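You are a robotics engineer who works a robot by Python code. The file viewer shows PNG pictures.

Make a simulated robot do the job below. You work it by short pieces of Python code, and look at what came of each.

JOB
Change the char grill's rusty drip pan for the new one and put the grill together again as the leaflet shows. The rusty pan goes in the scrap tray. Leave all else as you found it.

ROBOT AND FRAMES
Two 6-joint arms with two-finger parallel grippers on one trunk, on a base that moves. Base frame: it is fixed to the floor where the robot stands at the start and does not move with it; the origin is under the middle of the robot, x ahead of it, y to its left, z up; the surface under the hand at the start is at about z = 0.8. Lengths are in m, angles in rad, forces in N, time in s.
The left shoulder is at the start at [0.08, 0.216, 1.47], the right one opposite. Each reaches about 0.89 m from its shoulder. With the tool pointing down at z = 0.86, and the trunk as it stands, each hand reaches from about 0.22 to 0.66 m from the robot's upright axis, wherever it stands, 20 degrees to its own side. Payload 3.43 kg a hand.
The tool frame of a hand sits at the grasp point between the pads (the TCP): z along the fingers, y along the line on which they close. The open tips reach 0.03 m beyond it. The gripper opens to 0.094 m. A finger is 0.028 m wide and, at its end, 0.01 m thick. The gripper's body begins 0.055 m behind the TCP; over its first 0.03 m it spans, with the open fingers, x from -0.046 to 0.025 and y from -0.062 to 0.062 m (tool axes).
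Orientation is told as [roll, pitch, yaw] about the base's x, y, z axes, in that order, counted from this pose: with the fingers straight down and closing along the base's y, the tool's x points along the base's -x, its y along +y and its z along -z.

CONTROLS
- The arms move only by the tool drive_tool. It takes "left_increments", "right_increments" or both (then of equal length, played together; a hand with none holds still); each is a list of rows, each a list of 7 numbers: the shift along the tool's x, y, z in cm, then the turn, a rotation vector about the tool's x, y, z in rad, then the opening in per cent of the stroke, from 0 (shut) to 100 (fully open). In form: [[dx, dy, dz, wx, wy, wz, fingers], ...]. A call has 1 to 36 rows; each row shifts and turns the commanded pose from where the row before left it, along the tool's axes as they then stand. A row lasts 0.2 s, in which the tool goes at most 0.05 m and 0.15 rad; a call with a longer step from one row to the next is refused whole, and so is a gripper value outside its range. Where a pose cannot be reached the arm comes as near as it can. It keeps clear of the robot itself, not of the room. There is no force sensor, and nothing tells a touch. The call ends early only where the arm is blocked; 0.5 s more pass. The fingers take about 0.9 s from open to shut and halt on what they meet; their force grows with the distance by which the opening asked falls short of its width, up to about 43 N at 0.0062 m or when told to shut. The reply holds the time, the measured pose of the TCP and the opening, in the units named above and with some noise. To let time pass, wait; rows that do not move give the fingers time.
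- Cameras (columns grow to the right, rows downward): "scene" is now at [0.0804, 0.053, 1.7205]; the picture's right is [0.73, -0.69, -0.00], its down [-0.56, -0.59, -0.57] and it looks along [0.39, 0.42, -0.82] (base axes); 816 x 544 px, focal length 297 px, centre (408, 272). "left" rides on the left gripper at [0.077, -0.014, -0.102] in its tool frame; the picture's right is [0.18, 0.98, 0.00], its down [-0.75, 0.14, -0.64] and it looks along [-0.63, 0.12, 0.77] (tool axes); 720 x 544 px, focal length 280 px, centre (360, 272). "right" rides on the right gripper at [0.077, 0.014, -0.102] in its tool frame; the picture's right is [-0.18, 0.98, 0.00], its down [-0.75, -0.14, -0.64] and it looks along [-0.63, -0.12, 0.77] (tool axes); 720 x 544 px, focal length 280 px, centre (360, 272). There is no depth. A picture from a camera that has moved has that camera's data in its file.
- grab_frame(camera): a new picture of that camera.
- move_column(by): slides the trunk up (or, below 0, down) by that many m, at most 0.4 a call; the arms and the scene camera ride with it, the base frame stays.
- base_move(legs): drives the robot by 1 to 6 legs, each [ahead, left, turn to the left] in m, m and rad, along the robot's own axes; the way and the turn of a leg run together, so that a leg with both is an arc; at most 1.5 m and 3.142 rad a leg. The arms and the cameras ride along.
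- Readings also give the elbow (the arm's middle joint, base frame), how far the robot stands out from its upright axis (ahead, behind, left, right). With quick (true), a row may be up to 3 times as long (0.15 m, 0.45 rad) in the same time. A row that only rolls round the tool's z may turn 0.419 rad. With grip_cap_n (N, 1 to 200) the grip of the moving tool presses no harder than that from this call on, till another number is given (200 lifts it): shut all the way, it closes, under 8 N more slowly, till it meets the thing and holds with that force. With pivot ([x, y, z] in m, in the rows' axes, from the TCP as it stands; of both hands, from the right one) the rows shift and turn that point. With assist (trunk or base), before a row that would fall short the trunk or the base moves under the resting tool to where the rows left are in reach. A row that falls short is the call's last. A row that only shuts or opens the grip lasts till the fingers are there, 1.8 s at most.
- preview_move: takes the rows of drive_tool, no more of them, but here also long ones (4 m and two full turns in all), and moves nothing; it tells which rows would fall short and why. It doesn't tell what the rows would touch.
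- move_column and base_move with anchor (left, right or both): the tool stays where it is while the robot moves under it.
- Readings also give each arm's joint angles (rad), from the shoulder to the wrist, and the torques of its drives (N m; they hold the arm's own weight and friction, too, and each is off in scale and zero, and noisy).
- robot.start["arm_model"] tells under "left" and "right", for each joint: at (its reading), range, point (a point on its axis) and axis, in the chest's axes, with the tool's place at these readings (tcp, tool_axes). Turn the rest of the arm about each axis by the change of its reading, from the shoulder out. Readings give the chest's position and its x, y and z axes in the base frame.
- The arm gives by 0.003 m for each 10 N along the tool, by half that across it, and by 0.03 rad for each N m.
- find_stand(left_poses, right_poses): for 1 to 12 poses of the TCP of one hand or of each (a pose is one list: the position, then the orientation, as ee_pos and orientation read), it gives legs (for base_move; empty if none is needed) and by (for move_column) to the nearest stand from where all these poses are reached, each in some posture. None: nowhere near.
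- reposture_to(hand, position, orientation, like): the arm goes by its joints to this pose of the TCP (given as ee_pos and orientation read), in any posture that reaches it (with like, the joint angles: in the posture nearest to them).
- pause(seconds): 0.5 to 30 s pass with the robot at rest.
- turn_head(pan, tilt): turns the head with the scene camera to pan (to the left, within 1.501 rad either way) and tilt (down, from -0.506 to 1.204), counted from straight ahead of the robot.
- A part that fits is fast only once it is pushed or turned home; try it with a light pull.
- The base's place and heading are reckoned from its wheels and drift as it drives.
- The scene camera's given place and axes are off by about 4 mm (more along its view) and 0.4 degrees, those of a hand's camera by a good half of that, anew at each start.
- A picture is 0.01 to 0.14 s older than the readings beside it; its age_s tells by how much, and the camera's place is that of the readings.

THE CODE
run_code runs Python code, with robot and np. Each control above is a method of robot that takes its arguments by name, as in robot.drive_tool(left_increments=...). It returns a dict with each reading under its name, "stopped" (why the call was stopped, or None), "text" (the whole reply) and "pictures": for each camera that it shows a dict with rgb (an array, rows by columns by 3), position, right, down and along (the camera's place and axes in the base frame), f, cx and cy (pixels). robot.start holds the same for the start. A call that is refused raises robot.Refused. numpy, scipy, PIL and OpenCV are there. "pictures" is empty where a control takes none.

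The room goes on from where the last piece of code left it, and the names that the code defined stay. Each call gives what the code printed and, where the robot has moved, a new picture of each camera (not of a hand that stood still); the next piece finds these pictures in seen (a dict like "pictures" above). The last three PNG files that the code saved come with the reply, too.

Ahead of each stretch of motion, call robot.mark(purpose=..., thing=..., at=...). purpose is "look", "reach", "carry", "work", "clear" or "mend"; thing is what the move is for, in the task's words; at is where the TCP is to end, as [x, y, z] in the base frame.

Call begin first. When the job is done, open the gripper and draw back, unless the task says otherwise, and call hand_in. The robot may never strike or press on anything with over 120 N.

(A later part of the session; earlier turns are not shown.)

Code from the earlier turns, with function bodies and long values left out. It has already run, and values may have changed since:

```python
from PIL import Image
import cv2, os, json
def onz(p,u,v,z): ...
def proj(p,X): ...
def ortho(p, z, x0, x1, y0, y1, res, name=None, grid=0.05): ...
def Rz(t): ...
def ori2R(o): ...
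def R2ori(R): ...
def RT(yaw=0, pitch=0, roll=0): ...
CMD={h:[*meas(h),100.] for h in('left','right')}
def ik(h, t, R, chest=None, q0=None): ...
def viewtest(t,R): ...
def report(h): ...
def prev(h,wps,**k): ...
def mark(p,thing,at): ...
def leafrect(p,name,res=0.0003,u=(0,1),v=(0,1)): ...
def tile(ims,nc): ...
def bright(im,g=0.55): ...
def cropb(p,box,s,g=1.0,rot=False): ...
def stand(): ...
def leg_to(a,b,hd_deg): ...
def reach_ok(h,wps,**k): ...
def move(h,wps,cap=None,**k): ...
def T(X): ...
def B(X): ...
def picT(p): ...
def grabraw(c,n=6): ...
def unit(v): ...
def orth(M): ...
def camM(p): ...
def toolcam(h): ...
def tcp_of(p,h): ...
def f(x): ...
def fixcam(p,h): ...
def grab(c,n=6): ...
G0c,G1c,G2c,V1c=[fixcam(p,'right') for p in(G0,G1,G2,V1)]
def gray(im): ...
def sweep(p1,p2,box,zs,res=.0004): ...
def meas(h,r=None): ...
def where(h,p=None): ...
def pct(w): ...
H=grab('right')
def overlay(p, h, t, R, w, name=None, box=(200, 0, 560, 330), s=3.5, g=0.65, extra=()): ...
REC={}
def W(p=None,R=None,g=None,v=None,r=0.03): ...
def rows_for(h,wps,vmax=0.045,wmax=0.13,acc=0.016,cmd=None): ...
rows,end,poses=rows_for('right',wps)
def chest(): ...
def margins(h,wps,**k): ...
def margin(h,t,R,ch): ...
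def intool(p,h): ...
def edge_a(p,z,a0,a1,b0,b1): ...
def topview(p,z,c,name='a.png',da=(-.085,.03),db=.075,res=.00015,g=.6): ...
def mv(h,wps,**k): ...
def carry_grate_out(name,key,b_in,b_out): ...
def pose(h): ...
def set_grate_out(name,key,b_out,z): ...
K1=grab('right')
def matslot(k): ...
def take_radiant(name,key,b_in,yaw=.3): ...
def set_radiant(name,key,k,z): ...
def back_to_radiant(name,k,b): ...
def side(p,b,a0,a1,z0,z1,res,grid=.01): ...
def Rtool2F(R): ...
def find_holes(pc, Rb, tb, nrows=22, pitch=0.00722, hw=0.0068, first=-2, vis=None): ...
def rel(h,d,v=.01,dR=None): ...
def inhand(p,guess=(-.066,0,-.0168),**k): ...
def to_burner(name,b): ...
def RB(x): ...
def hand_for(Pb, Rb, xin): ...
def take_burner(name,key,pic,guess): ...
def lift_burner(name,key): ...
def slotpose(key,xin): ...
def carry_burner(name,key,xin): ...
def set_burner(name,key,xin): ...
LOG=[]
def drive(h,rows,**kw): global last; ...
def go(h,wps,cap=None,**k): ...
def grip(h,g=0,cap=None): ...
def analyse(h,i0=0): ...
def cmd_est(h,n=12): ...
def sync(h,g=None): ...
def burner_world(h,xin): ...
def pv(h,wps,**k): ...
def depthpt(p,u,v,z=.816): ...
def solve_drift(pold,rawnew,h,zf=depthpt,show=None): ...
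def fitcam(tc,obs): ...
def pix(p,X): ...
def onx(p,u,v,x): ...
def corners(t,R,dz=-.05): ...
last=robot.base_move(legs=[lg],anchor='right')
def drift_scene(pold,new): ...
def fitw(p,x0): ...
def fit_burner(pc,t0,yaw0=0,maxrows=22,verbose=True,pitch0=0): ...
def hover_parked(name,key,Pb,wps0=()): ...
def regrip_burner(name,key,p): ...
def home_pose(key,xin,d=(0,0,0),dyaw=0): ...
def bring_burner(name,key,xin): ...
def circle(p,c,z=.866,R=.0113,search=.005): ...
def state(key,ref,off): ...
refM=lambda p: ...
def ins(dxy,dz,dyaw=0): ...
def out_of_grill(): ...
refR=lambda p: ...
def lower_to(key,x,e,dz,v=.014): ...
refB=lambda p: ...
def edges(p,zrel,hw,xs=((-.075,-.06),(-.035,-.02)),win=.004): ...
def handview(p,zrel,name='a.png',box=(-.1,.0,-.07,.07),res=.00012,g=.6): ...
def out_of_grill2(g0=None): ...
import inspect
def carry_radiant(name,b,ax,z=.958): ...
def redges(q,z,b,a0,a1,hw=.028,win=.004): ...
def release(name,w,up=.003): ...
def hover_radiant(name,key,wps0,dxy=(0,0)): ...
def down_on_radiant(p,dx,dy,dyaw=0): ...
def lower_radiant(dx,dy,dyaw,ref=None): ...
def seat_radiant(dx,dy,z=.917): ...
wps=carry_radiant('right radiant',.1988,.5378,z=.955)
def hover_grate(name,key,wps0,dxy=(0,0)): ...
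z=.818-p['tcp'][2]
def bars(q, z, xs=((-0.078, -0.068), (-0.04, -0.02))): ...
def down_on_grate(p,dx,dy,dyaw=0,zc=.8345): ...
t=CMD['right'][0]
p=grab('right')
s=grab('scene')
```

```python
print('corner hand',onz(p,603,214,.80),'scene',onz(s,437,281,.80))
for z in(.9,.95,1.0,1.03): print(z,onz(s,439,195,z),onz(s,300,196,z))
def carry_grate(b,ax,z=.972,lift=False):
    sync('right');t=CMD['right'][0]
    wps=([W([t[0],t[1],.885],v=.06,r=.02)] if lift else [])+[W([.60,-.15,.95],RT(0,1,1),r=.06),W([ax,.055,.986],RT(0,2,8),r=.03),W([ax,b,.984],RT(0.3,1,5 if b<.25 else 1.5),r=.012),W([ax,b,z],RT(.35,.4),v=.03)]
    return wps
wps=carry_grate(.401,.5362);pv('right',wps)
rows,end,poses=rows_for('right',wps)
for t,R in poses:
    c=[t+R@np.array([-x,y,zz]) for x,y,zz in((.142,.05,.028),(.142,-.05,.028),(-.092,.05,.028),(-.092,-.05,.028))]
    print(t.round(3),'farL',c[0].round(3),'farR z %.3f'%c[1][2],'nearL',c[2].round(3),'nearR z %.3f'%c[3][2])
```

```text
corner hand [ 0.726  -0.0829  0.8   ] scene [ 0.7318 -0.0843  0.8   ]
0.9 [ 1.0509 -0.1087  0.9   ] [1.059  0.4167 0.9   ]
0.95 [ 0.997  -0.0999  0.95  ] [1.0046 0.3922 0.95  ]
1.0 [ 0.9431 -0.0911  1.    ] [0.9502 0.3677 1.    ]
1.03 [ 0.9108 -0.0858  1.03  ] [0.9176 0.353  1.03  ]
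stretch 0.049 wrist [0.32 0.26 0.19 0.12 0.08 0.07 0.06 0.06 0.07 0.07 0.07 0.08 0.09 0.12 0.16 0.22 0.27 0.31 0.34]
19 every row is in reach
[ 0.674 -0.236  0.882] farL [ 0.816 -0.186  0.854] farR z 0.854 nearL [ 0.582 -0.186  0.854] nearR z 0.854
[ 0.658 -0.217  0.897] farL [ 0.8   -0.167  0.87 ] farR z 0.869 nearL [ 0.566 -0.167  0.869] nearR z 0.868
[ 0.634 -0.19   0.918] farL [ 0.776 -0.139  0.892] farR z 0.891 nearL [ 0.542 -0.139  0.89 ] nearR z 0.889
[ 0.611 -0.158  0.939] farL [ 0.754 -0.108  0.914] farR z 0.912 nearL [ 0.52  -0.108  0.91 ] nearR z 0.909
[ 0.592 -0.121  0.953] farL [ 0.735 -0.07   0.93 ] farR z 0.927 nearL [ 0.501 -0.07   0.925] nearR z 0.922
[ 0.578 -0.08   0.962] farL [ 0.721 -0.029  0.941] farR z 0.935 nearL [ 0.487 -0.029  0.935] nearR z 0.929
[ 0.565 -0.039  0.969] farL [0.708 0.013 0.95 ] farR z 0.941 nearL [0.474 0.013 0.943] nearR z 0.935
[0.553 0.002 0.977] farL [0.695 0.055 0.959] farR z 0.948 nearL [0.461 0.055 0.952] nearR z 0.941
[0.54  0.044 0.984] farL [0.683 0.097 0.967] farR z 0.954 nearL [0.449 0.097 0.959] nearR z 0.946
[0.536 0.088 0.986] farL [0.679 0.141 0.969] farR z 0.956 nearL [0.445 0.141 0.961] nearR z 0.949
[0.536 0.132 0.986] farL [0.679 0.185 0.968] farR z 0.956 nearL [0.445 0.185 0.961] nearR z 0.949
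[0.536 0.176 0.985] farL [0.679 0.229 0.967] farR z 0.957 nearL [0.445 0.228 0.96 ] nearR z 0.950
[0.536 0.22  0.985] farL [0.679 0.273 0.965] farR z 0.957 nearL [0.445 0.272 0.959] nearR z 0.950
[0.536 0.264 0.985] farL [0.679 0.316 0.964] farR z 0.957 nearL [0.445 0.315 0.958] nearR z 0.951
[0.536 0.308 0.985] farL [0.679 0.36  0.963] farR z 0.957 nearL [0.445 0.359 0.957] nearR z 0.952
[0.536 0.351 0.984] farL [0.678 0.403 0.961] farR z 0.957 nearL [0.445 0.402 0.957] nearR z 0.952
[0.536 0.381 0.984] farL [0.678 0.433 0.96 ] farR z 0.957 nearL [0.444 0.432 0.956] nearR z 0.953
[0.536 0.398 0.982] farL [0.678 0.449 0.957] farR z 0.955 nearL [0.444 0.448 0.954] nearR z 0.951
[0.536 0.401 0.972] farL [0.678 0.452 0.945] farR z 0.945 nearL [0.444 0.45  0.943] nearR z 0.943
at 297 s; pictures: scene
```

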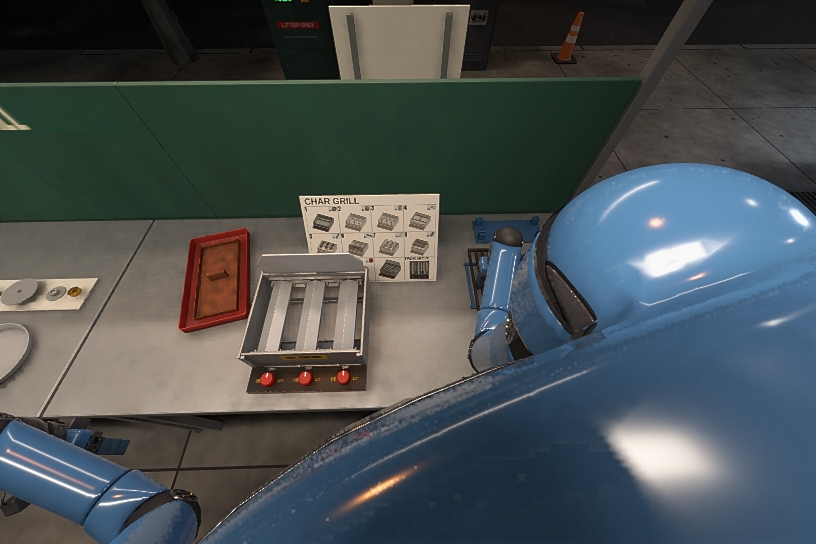

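```python
def carry_grate(b,ax,z=.972,lift=False):
    sync('right');t=CMD['right'][0]
    wps=([W([t[0],t[1],.885],v=.06,r=.02)] if lift else [])+[W([.60,-.15,.952],RT(0,1,1),r=.06),W([ax-.005,.055,.988],RT(0,1.5,8),r=.03),W([ax-.001,b,.985],RT(0.3,1,5 if b<.25 else 1.5),r=.012),W([ax,b,z],RT(.35,.4),v=.025)]
    return wps
wps=carry_grate(.400,.5362);margins('right',wps);mv('right',wps)
p=grab('right');print(p['tcp'],np.degrees(R2ori(p['R'])));REC['g3r_pre']=p
bars(p,-.0165)
print(redges(p,.8975,.3,.49,.5))
topview(p,.938,p['tcp'],'a.png',da=(-.115,.02),db=.08)
topview(p,.914,p['tcp'],'b.png',da=(-.115,.02),db=.08)
```

```text
stretch 0.05 wrist [0.32 0.26 0.18 0.12 0.07 0.06 0.05 0.05 0.05 0.05 0.06 0.07 0.08 0.11 0.15 0.21 0.27 0.31 0.34]
right at [0.5368 0.401  0.9717] err mm [ 0.6  1.  -0.3] rot err deg [ 0.06  0.23 -0.09] w 0.0538 chest [0.104  0.0181 1.4404] t 301.6
right cam-tcp [0.5359 0.4007 0.9718] err mm [-0.3  0.7 -0.2] rot [ 0.11  0.25 -0.16]
[0.5359 0.4007 0.9718] [ 0.1068 -0.153   0.1892]
edges [[0.0254, 0.0266], [-0.027, -0.0272]] width [0.0524 0.0537] y at tcp 0.0000 yaw 0.60
[0.3294 0.2718]
at 302 s; pictures: scene, right, a.png, b.png
```

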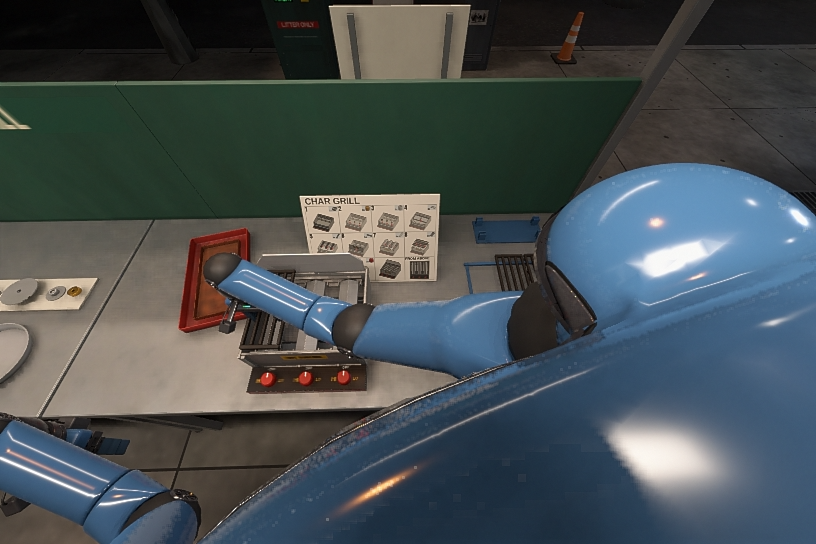

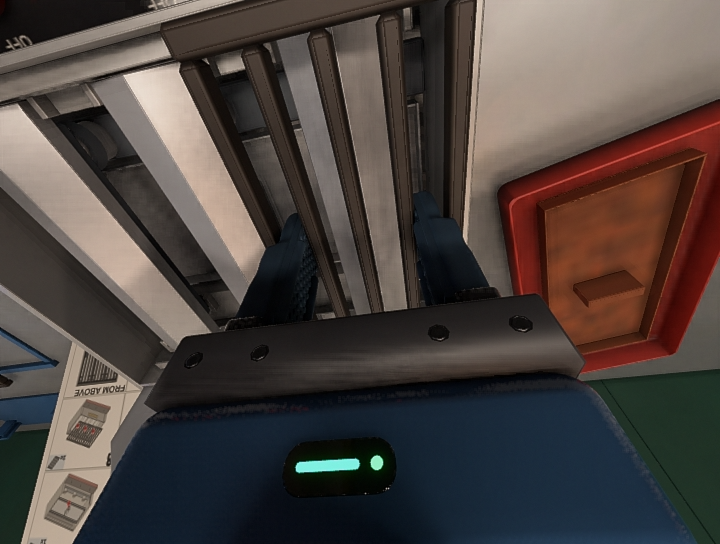

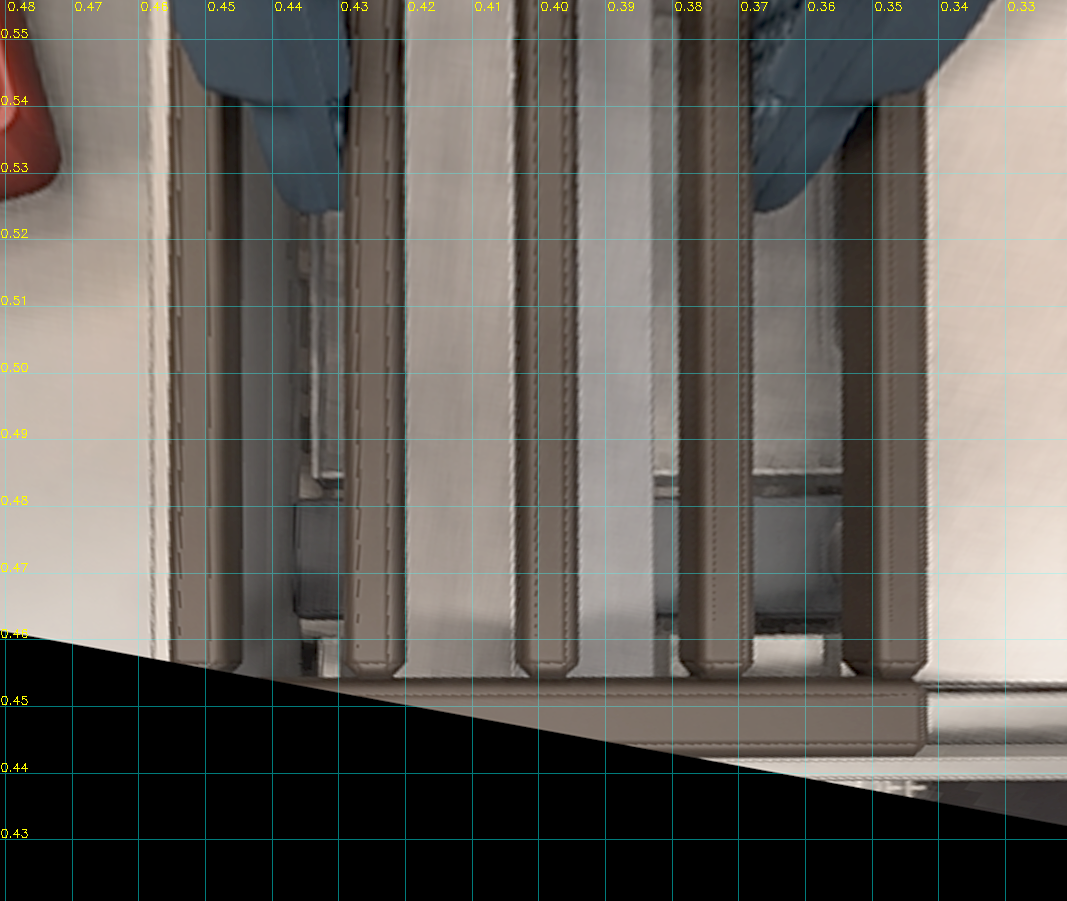

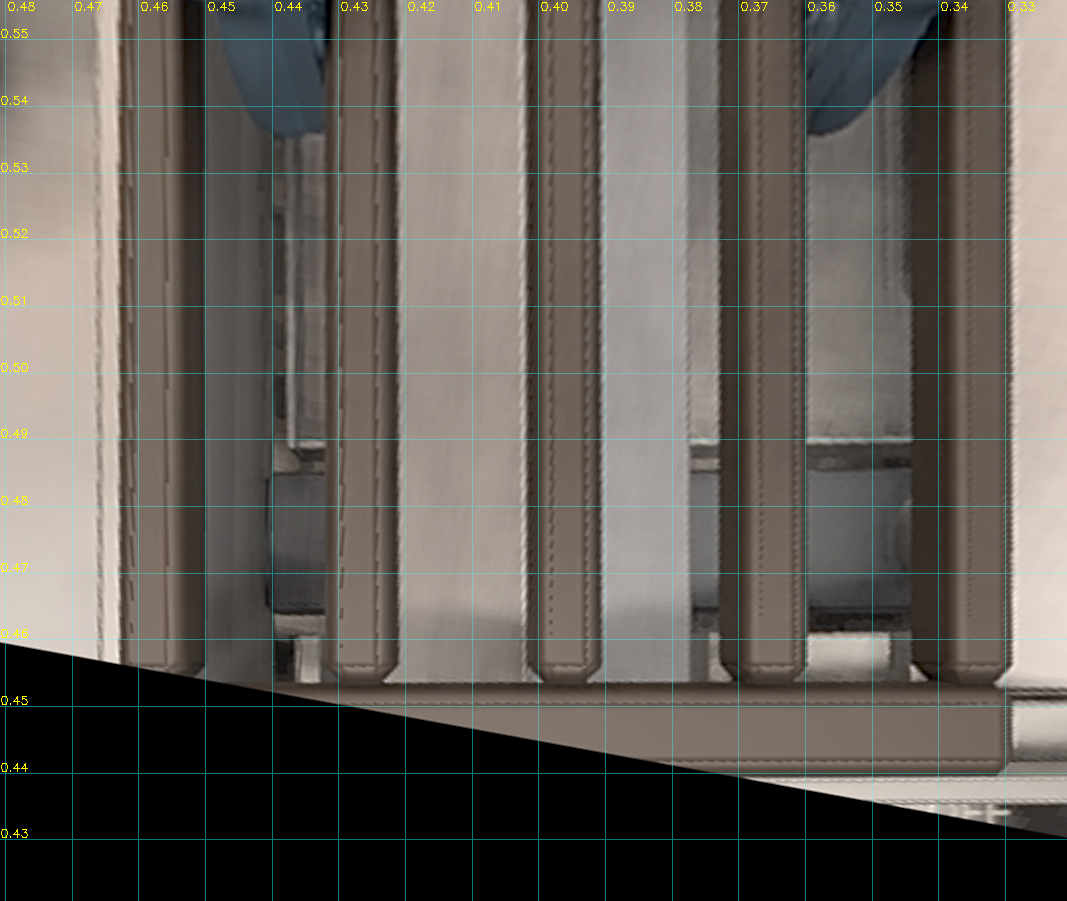

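```python
def lower_grate(dx,dy,dyaw,z=.953):
    sync('right');t,R,g=CMD['right'];print(t)
    t1=t+[dx,dy,-.003]
    mv('right',[W(t1,Rz(np.radians(dyaw))@R,v=.012,r=.001),W([t1[0],t1[1],z],v=.015)])
    p=grab('right');print(p['tcp'],np.degrees(R2ori(p['R'])),last['right_joint torques'])
    handview(p,-.0165,'a.png',box=(-.11,.0,-.08,.08));return p
p=lower_grate(.0006,.0003,.1)
topview(p,.938,p['tcp'],'b.png',da=(-.115,.02),db=.08)
```

```text
[0.5366 0.4002 0.9717]
right at [0.5363 0.3997 0.9547] err mm [-0.9 -0.8  1.7] rot err deg [-0.1  -0.72 -0.06] w 0.0538 chest [0.1025 0.0176 1.4406] t 302.5
right cam-tcp [0.5382 0.3995 0.9554] err mm [ 1.1 -1.   2.4] rot [-0.01 -0.7  -0.11]
[0.5382 0.3995 0.9554] [-0.0291 -1.0692  0.3155] [-0.77, 20.52, 0.59, 9.97, 0.31, -0.1, 0.01]
at 302 s; pictures: scene, right, a.png, b.png
```

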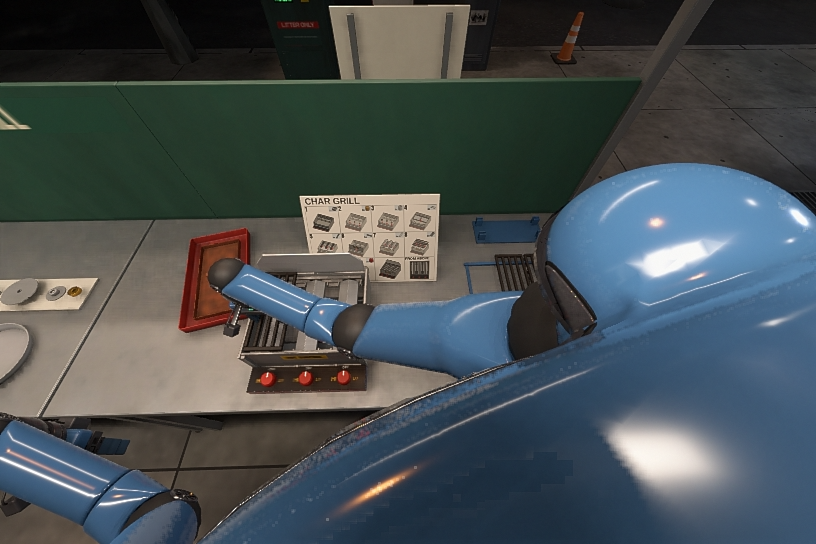

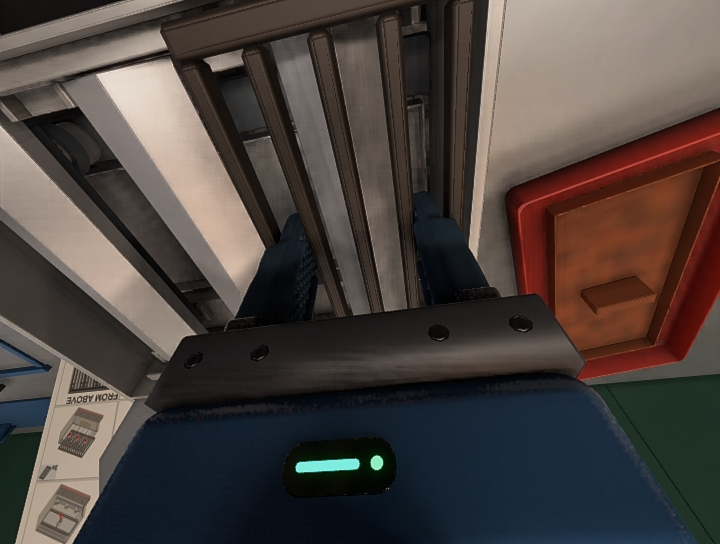

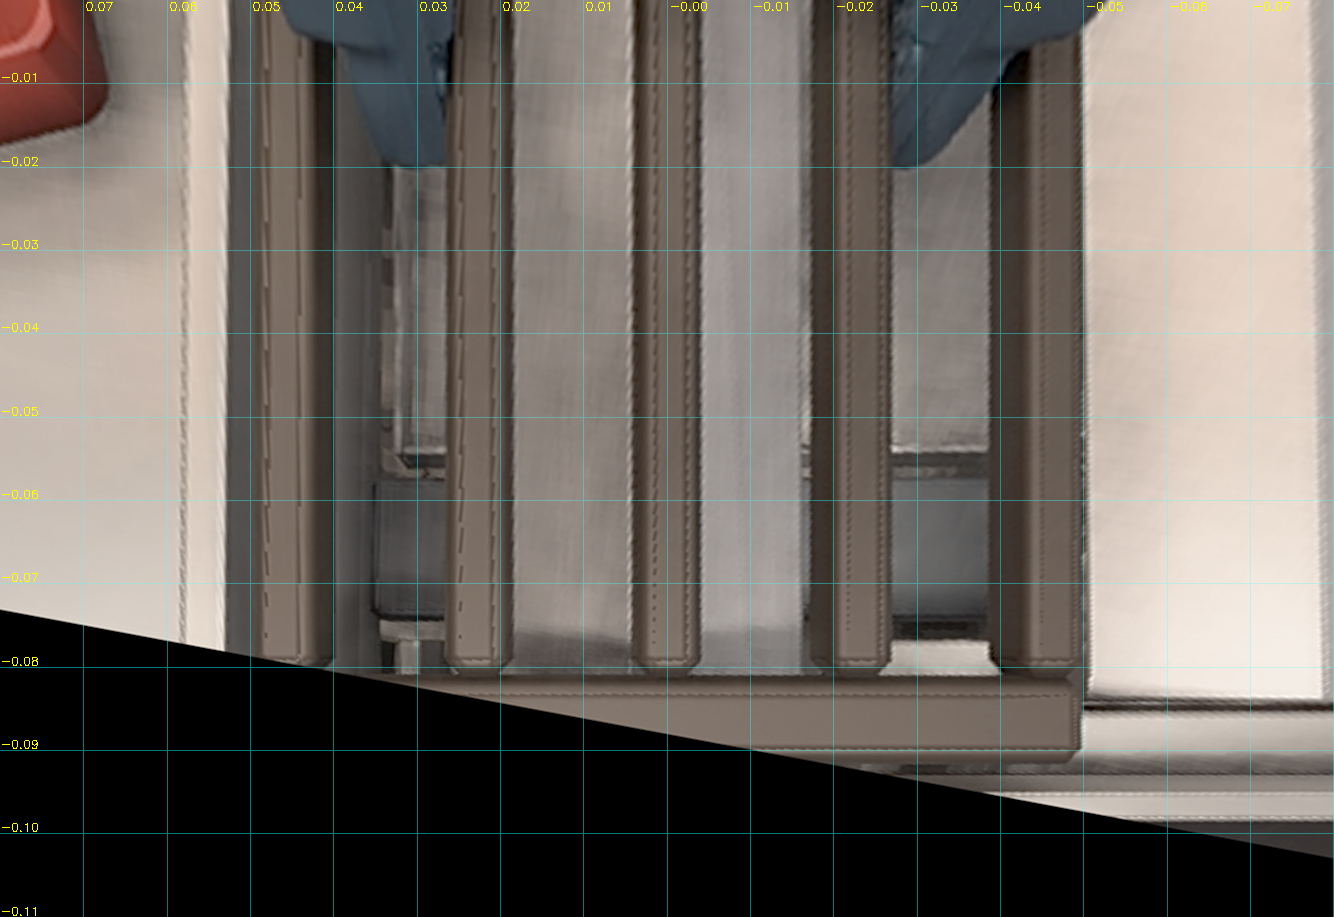

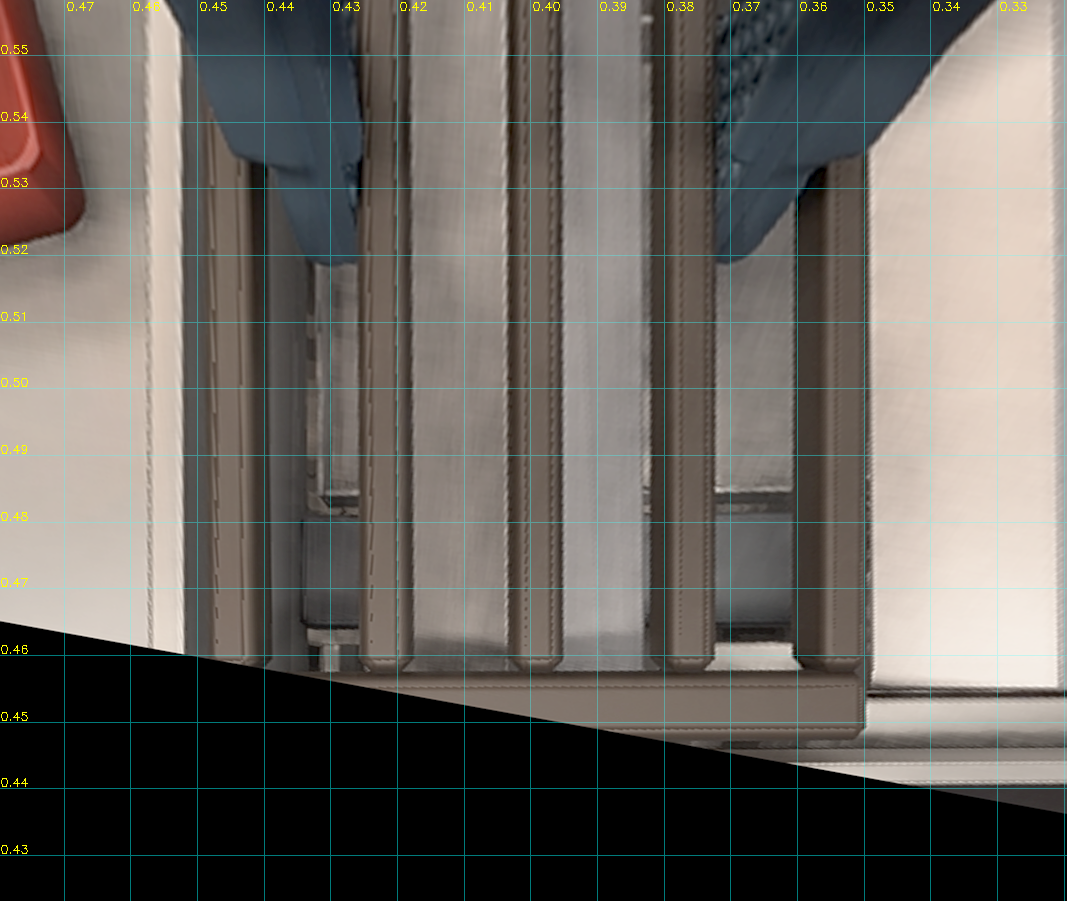

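```python
def frontview(q,a,b0,b1,z0,z1,res=.0002,g=.6):
    bs=np.arange(b1,b0,-res);zs=np.arange(z1,z0,-res);Bb,Z=np.meshgrid(bs,zs)
    uv=proj(q,np.stack([np.full_like(Z,a),Bb,Z],-1)).astype(np.float32)
    im=bright(cv2.remap(np.ascontiguousarray(q['rgb']),uv[...,0]-.5,uv[...,1]-.5,cv2.INTER_CUBIC),g);im=np.ascontiguousarray(im)
    for z in np.arange(np.ceil(z0/.01)*.01,z1,.01):
        r=int(round((z1-z)/res));cv2.line(im,(0,r),(25,r),(0,255,255),1);cv2.line(im,(im.shape[1]-25,r),(im.shape[1],r),(0,255,255),1);cv2.putText(im,'%.2f'%z,(26,r+4),0,.4,(255,255,0),1)
    return im
s=grab('scene')
qs=[REC['r1r_in'],REC['r1r_pre'],H,K1]
for q in qs: print(q['position'])
ims=[frontview(q,.68,.38,.45,.87,.99) for q in qs]
Image.fromarray(np.hstack(ims)).save('a.png')
ims=[frontview(q,.68,.14,.22,.87,.99) for q in (REC['g3r_pre'],p,REC['r3r_in'],REC['g3_in'])]
Image.fromarray(np.hstack(ims)).save('b.png')
bars(p,-.0165);print(last['right_joint torques'],[l['tq'] for l in LOG[-4:]])
```

```text
[0.4605 0.2123 1.0233]
[0.4617 0.2124 1.0544]
[0.4831 0.2103 1.0757]
[0.4856 0.211  1.0754]
edges [[0.0254, 0.0266], [-0.0262, -0.027]] width [0.0517 0.0536] y at tcp -0.0001 yaw 0.20
[-0.77, 20.52, 0.59, 9.97, 0.31, -0.1, 0.01] [[-0.74, 8.69, 0.71, 8.4, 0.15, 0.15, 0.04], [-0.03, 13.37, 0.5, 11.46, 0.17, 0.25, -0.01], [-0.43, 22.32, 0.57, 11.52, -0.1, 0.31, -0.03], [-0.77, 20.52, 0.59, 9.97, 0.31, -0.1, 0.01]]
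at 302 s; pictures: a.png, b.png
```

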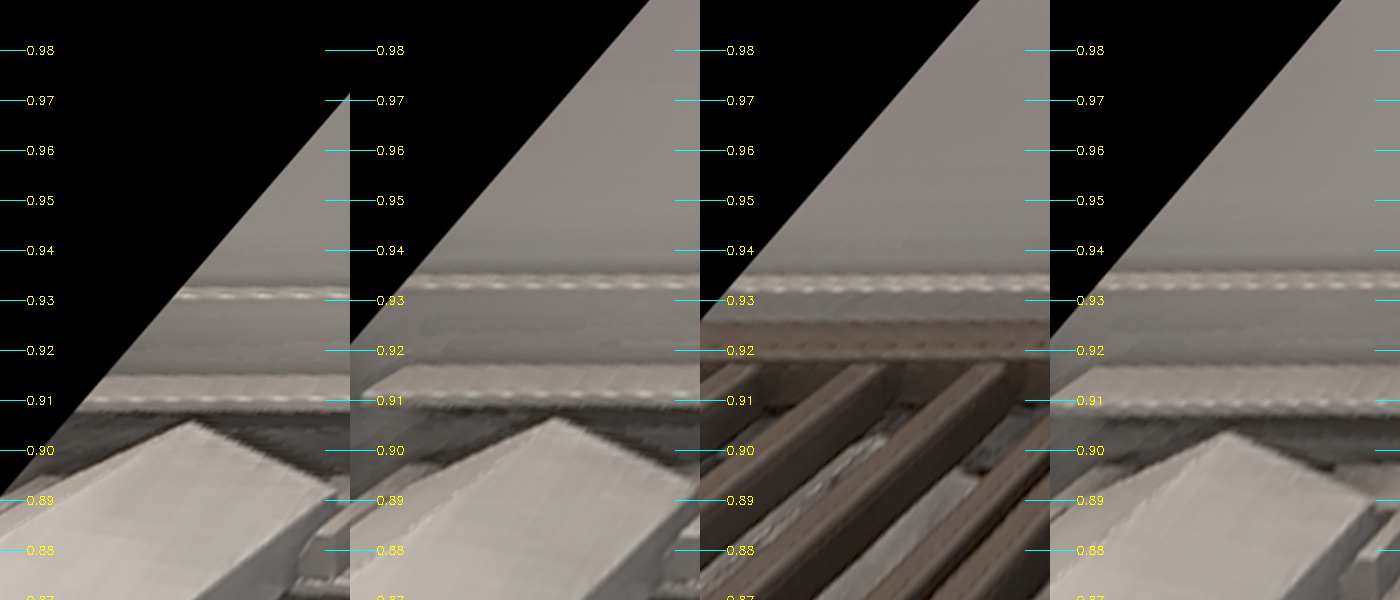

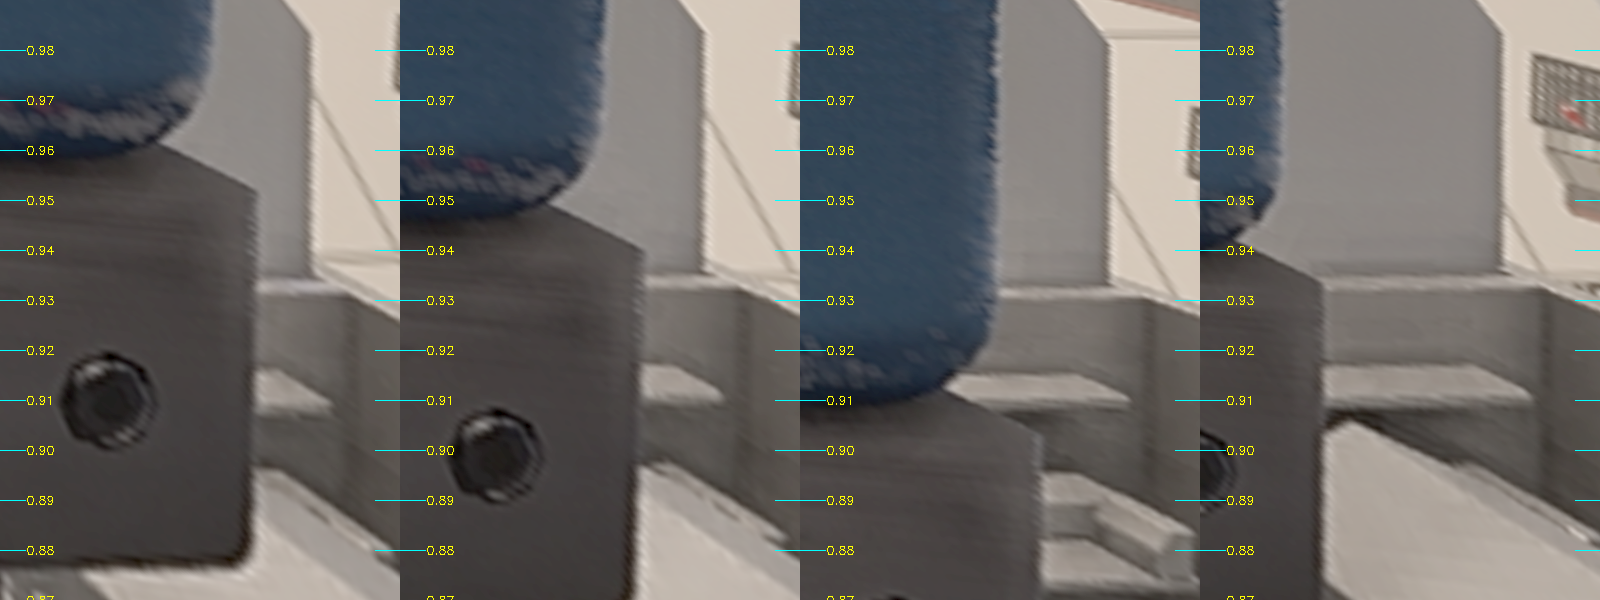

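```python
LOG[-1]['wt']=.1
sync('right');t,R,g=CMD['right'];print(t)
mv('right',[W(t+[-.0018,.0024,0],v=.005)]);LOG[-1]['wt']=.3
p=grab('right');print(p['tcp'],np.degrees(R2ori(p['R'])),last['right_joint torques'])
handview(p,-.0165,'a.png',box=(-.11,.0,-.08,.08))
```

```text
[0.5372 0.4005 0.9531]
right at [0.5348 0.4015 0.9551] err mm [-0.6 -1.4  2. ] rot err deg [ 0.13 -0.72 -0.39] w 0.0538 chest [0.1026 0.0176 1.4405] t 303.1
right cam-tcp [0.5366 0.4023 0.9551] err mm [ 1.2 -0.6  2. ] rot [ 0.13 -0.75 -0.44]
[0.5366 0.4023 0.9551] [ 0.1097 -1.1161 -0.021 ] [-0.44, 20.78, 0.26, 10.63, 0.42, 0.18, -0.12]
at 303 s; pictures: scene, a.png
```

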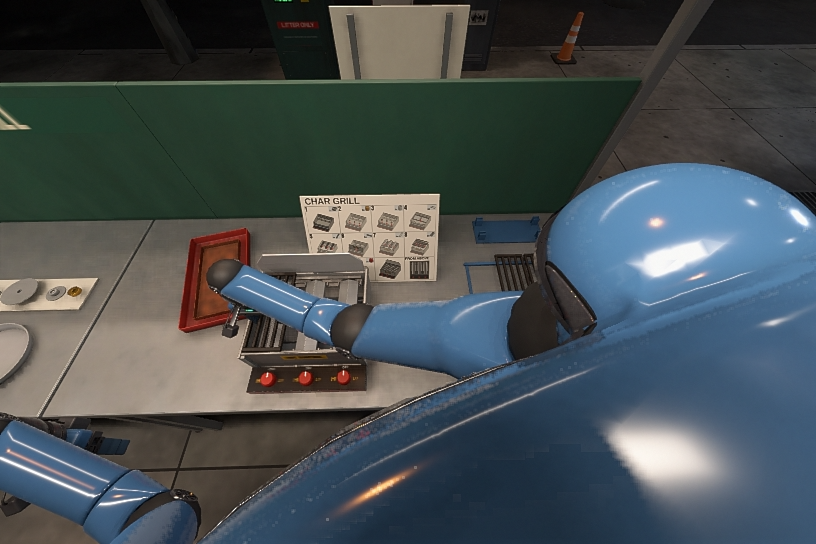

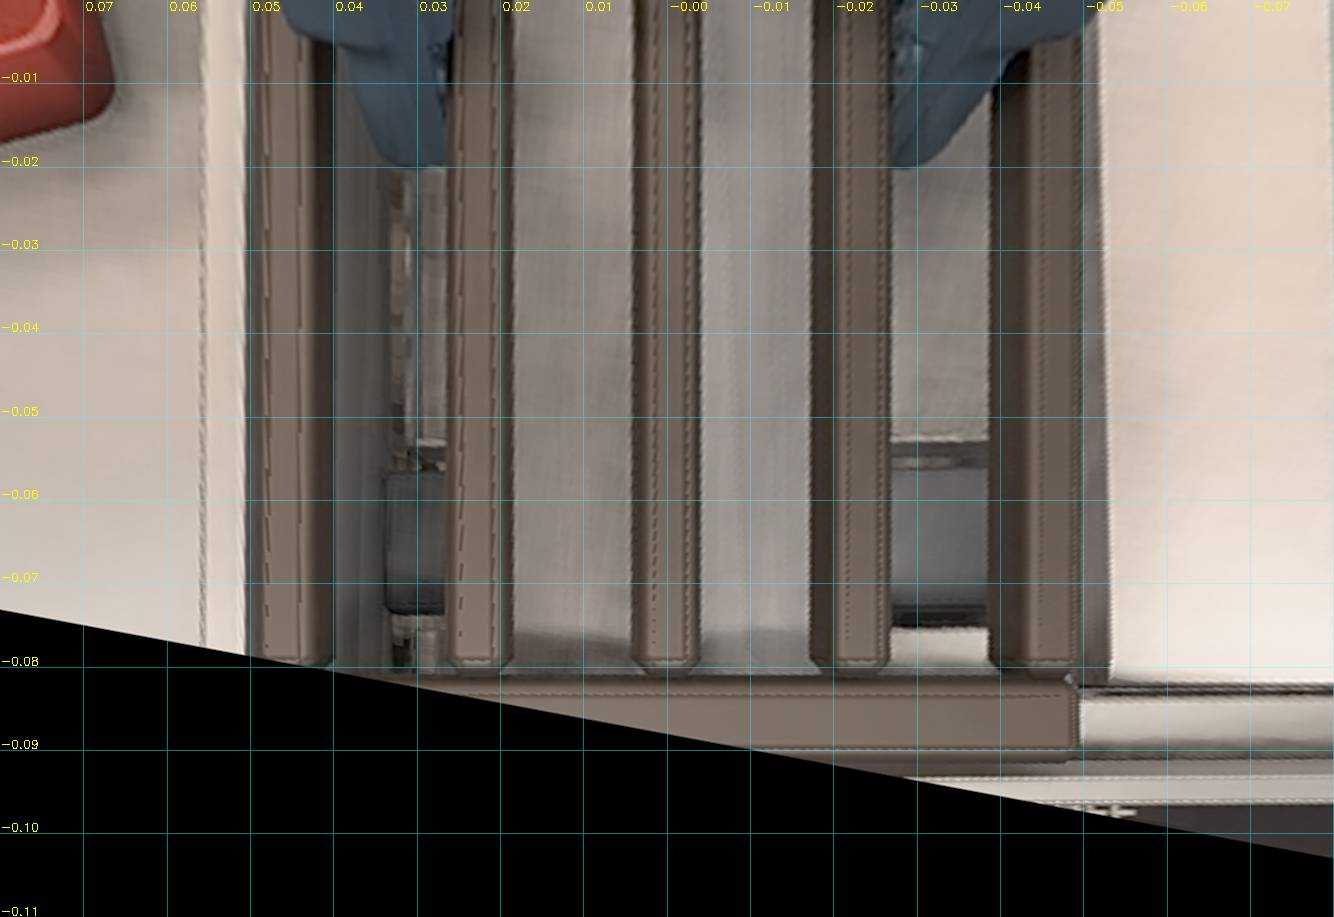

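```python
s=grab('scene',12);Image.fromarray(cv2.resize(bright(s['rgb'][245:375,225:385],.8),None,fx=7,fy=7,interpolation=cv2.INTER_CUBIC)).save('a.png')
ims=[]
for nm in('H','H2','H3','G2c'):
    q=globals()[nm];print(nm,q['position'],q.get('tcp'))
    ims.append(bright(ortho(q,.925,.425,.48,.13,.47,.00025,None,.01),.6))
for k in('g1_in','g2_in','g3_in'):
    print(k,REC[k]['tcp'],np.degrees(R2ori(REC[k]['R'])),REC[k[:2]+'_out']['tcp'],REC[k[:2]+'_rel']['tcp'])
Image.fromarray(np.vstack(ims)).save('b.png')
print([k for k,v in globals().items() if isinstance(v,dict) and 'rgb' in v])
```

```text
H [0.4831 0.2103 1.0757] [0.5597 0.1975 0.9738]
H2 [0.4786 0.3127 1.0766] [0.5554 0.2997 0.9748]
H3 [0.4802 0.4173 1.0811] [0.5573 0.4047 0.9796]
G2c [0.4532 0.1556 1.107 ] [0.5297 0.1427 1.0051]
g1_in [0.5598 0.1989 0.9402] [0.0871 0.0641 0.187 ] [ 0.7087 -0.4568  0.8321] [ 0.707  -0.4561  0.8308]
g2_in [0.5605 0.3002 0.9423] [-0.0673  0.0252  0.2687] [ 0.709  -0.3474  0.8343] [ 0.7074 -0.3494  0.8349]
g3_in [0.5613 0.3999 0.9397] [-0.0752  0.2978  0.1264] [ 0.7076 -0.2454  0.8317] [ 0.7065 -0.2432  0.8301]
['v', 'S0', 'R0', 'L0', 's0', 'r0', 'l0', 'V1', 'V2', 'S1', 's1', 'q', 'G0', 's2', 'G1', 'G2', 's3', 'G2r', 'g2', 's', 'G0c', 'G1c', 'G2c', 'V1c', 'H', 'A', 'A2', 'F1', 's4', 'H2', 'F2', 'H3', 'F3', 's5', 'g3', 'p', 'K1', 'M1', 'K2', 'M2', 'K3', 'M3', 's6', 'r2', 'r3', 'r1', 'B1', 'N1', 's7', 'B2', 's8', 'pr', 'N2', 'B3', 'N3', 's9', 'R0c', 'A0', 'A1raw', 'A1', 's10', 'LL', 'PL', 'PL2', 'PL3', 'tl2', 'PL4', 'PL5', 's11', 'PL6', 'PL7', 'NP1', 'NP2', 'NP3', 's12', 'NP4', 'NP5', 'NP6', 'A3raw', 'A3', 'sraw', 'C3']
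at 303 s; pictures: a.png, b.png
```

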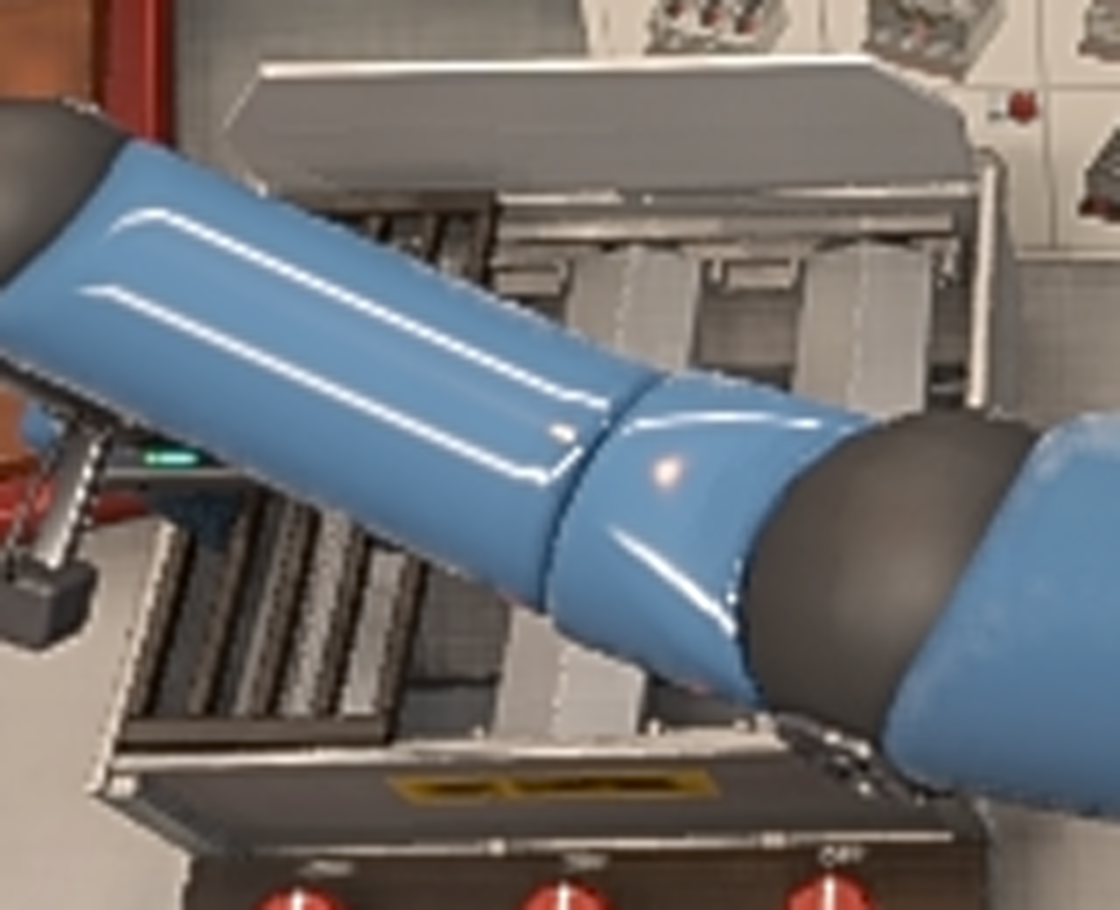

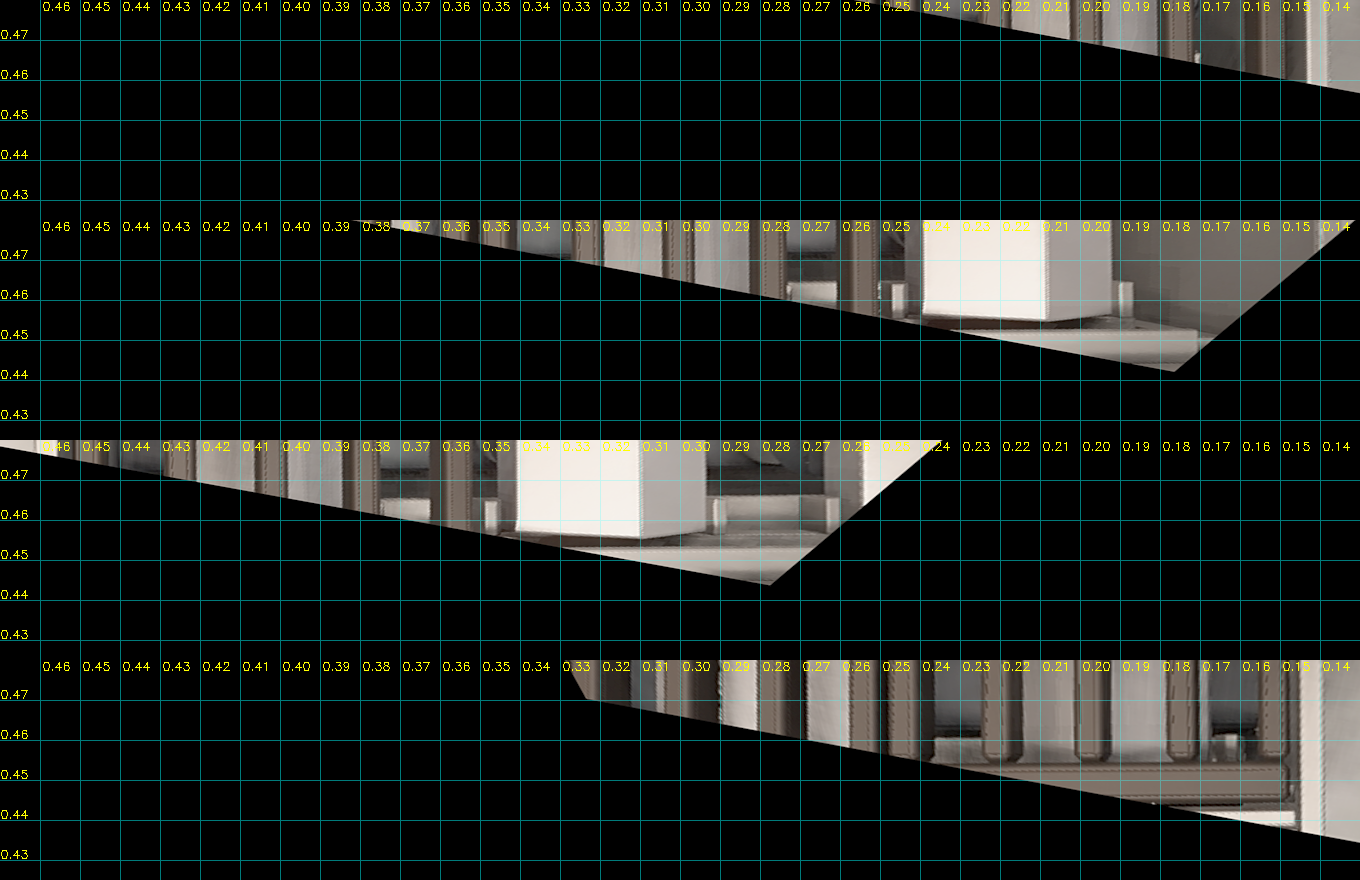

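```python
def prof(q,z,a0,a1,b0,b1,res=.00005):
    im=ortho(q,z,a0,a1,b0,b1,res,None,0).astype(float).mean(1).mean(-1);a=a1-res*np.arange(len(im));return a,im
import matplotlib;matplotlib.use('Agg');import matplotlib.pyplot as plt
fig,ax=plt.subplots(3,1,figsize=(12,10))
for z in(.9235,.933):
    a,v=prof(G2c,z,.432,.46,.166,.172);ax[0].plot(a,v,label=str(z))
for z in(.9375,.933):
    a,v=prof(p,z,.432,.46,.356,.362);ax[1].plot(a,v,label=str(z))
    a,v=prof(p,z,.432,.46,.335,.34);ax[2].plot(a,v,label=str(z))
for x in ax: x.legend();x.set_xticks(np.arange(.432,.46,.002));x.grid()
plt.savefig('a.png');plt.close()
Image.fromarray(np.vstack([bright(ortho(G2c,.928,.43,.465,.135,.21,.00006,None,.005),.6),bright(ortho(p,.935,.43,.465,.335,.41,.00006,None,.005),.6)[:,:1250]])).save('b.png')
```

```text
Traceback (most recent call last):
  File "code120", line 3, in <module>
    import matplotlib;matplotlib.use('Agg');import matplotlib.pyplot as plt
    ^^^^^^^^^^^^^^^^^
ModuleNotFoundError: No module named 'matplotlib'
at 303 s; pictures: none, as the robot has not moved
```

```python
Image.fromarray(np.vstack([bright(ortho(G2c,.928,.43,.465,.135,.21,.00006,None,.005),.6)[:,:1248],bright(ortho(p,.935,.43,.465,.335,.41,.00006,None,.005),.6)[:,:1248]])).save('b.png')
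print(G2c['position'],p['position'])
```

```text
[0.4532 0.1556 1.107 ] [0.4579 0.4152 1.0554]
at 303 s; pictures: b.png
```

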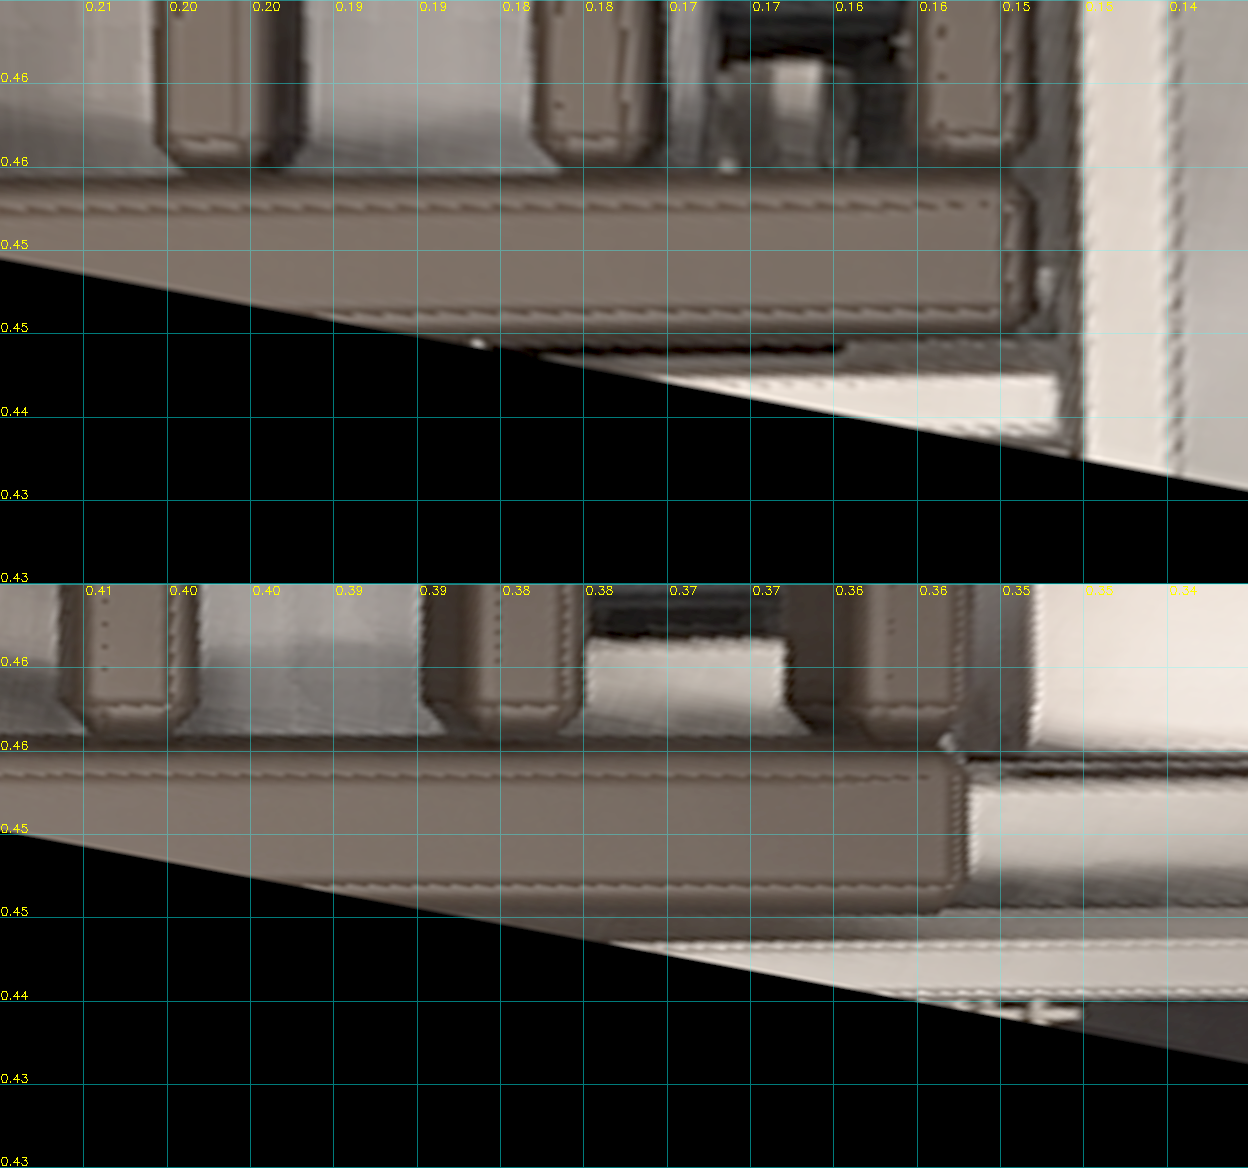

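```python
sync('right');t,R,g=CMD['right'];print(t)
mv('right',[W(t+[-.0014,0,0],v=.004)]);LOG[-1]['wt']=.3
p=grab('right');print(p['tcp'],np.degrees(R2ori(p['R'])),last['right_joint torques'])
handview(p,-.0165,'a.png',box=(-.11,.0,-.08,.08))
```

```text
[0.5354 0.4029 0.9532]
right at [0.5345 0.4033 0.9533] err mm [0.5 0.4 0.1] rot err deg [ 0.11  0.1  -0.1 ] w 0.0538 chest [0.1027 0.018  1.4405] t 303.7
right cam-tcp [0.5346 0.4038 0.9533] err mm [0.6 0.9 0.1] rot [ 0.2   0.03 -0.18]
[0.5346 0.4038 0.9533] [ 0.2081 -0.3619  0.2268] [-0.74, 22.06, 0.78, 11.56, -0.02, 0.3, -0.09]
at 304 s; pictures: scene, a.png
```

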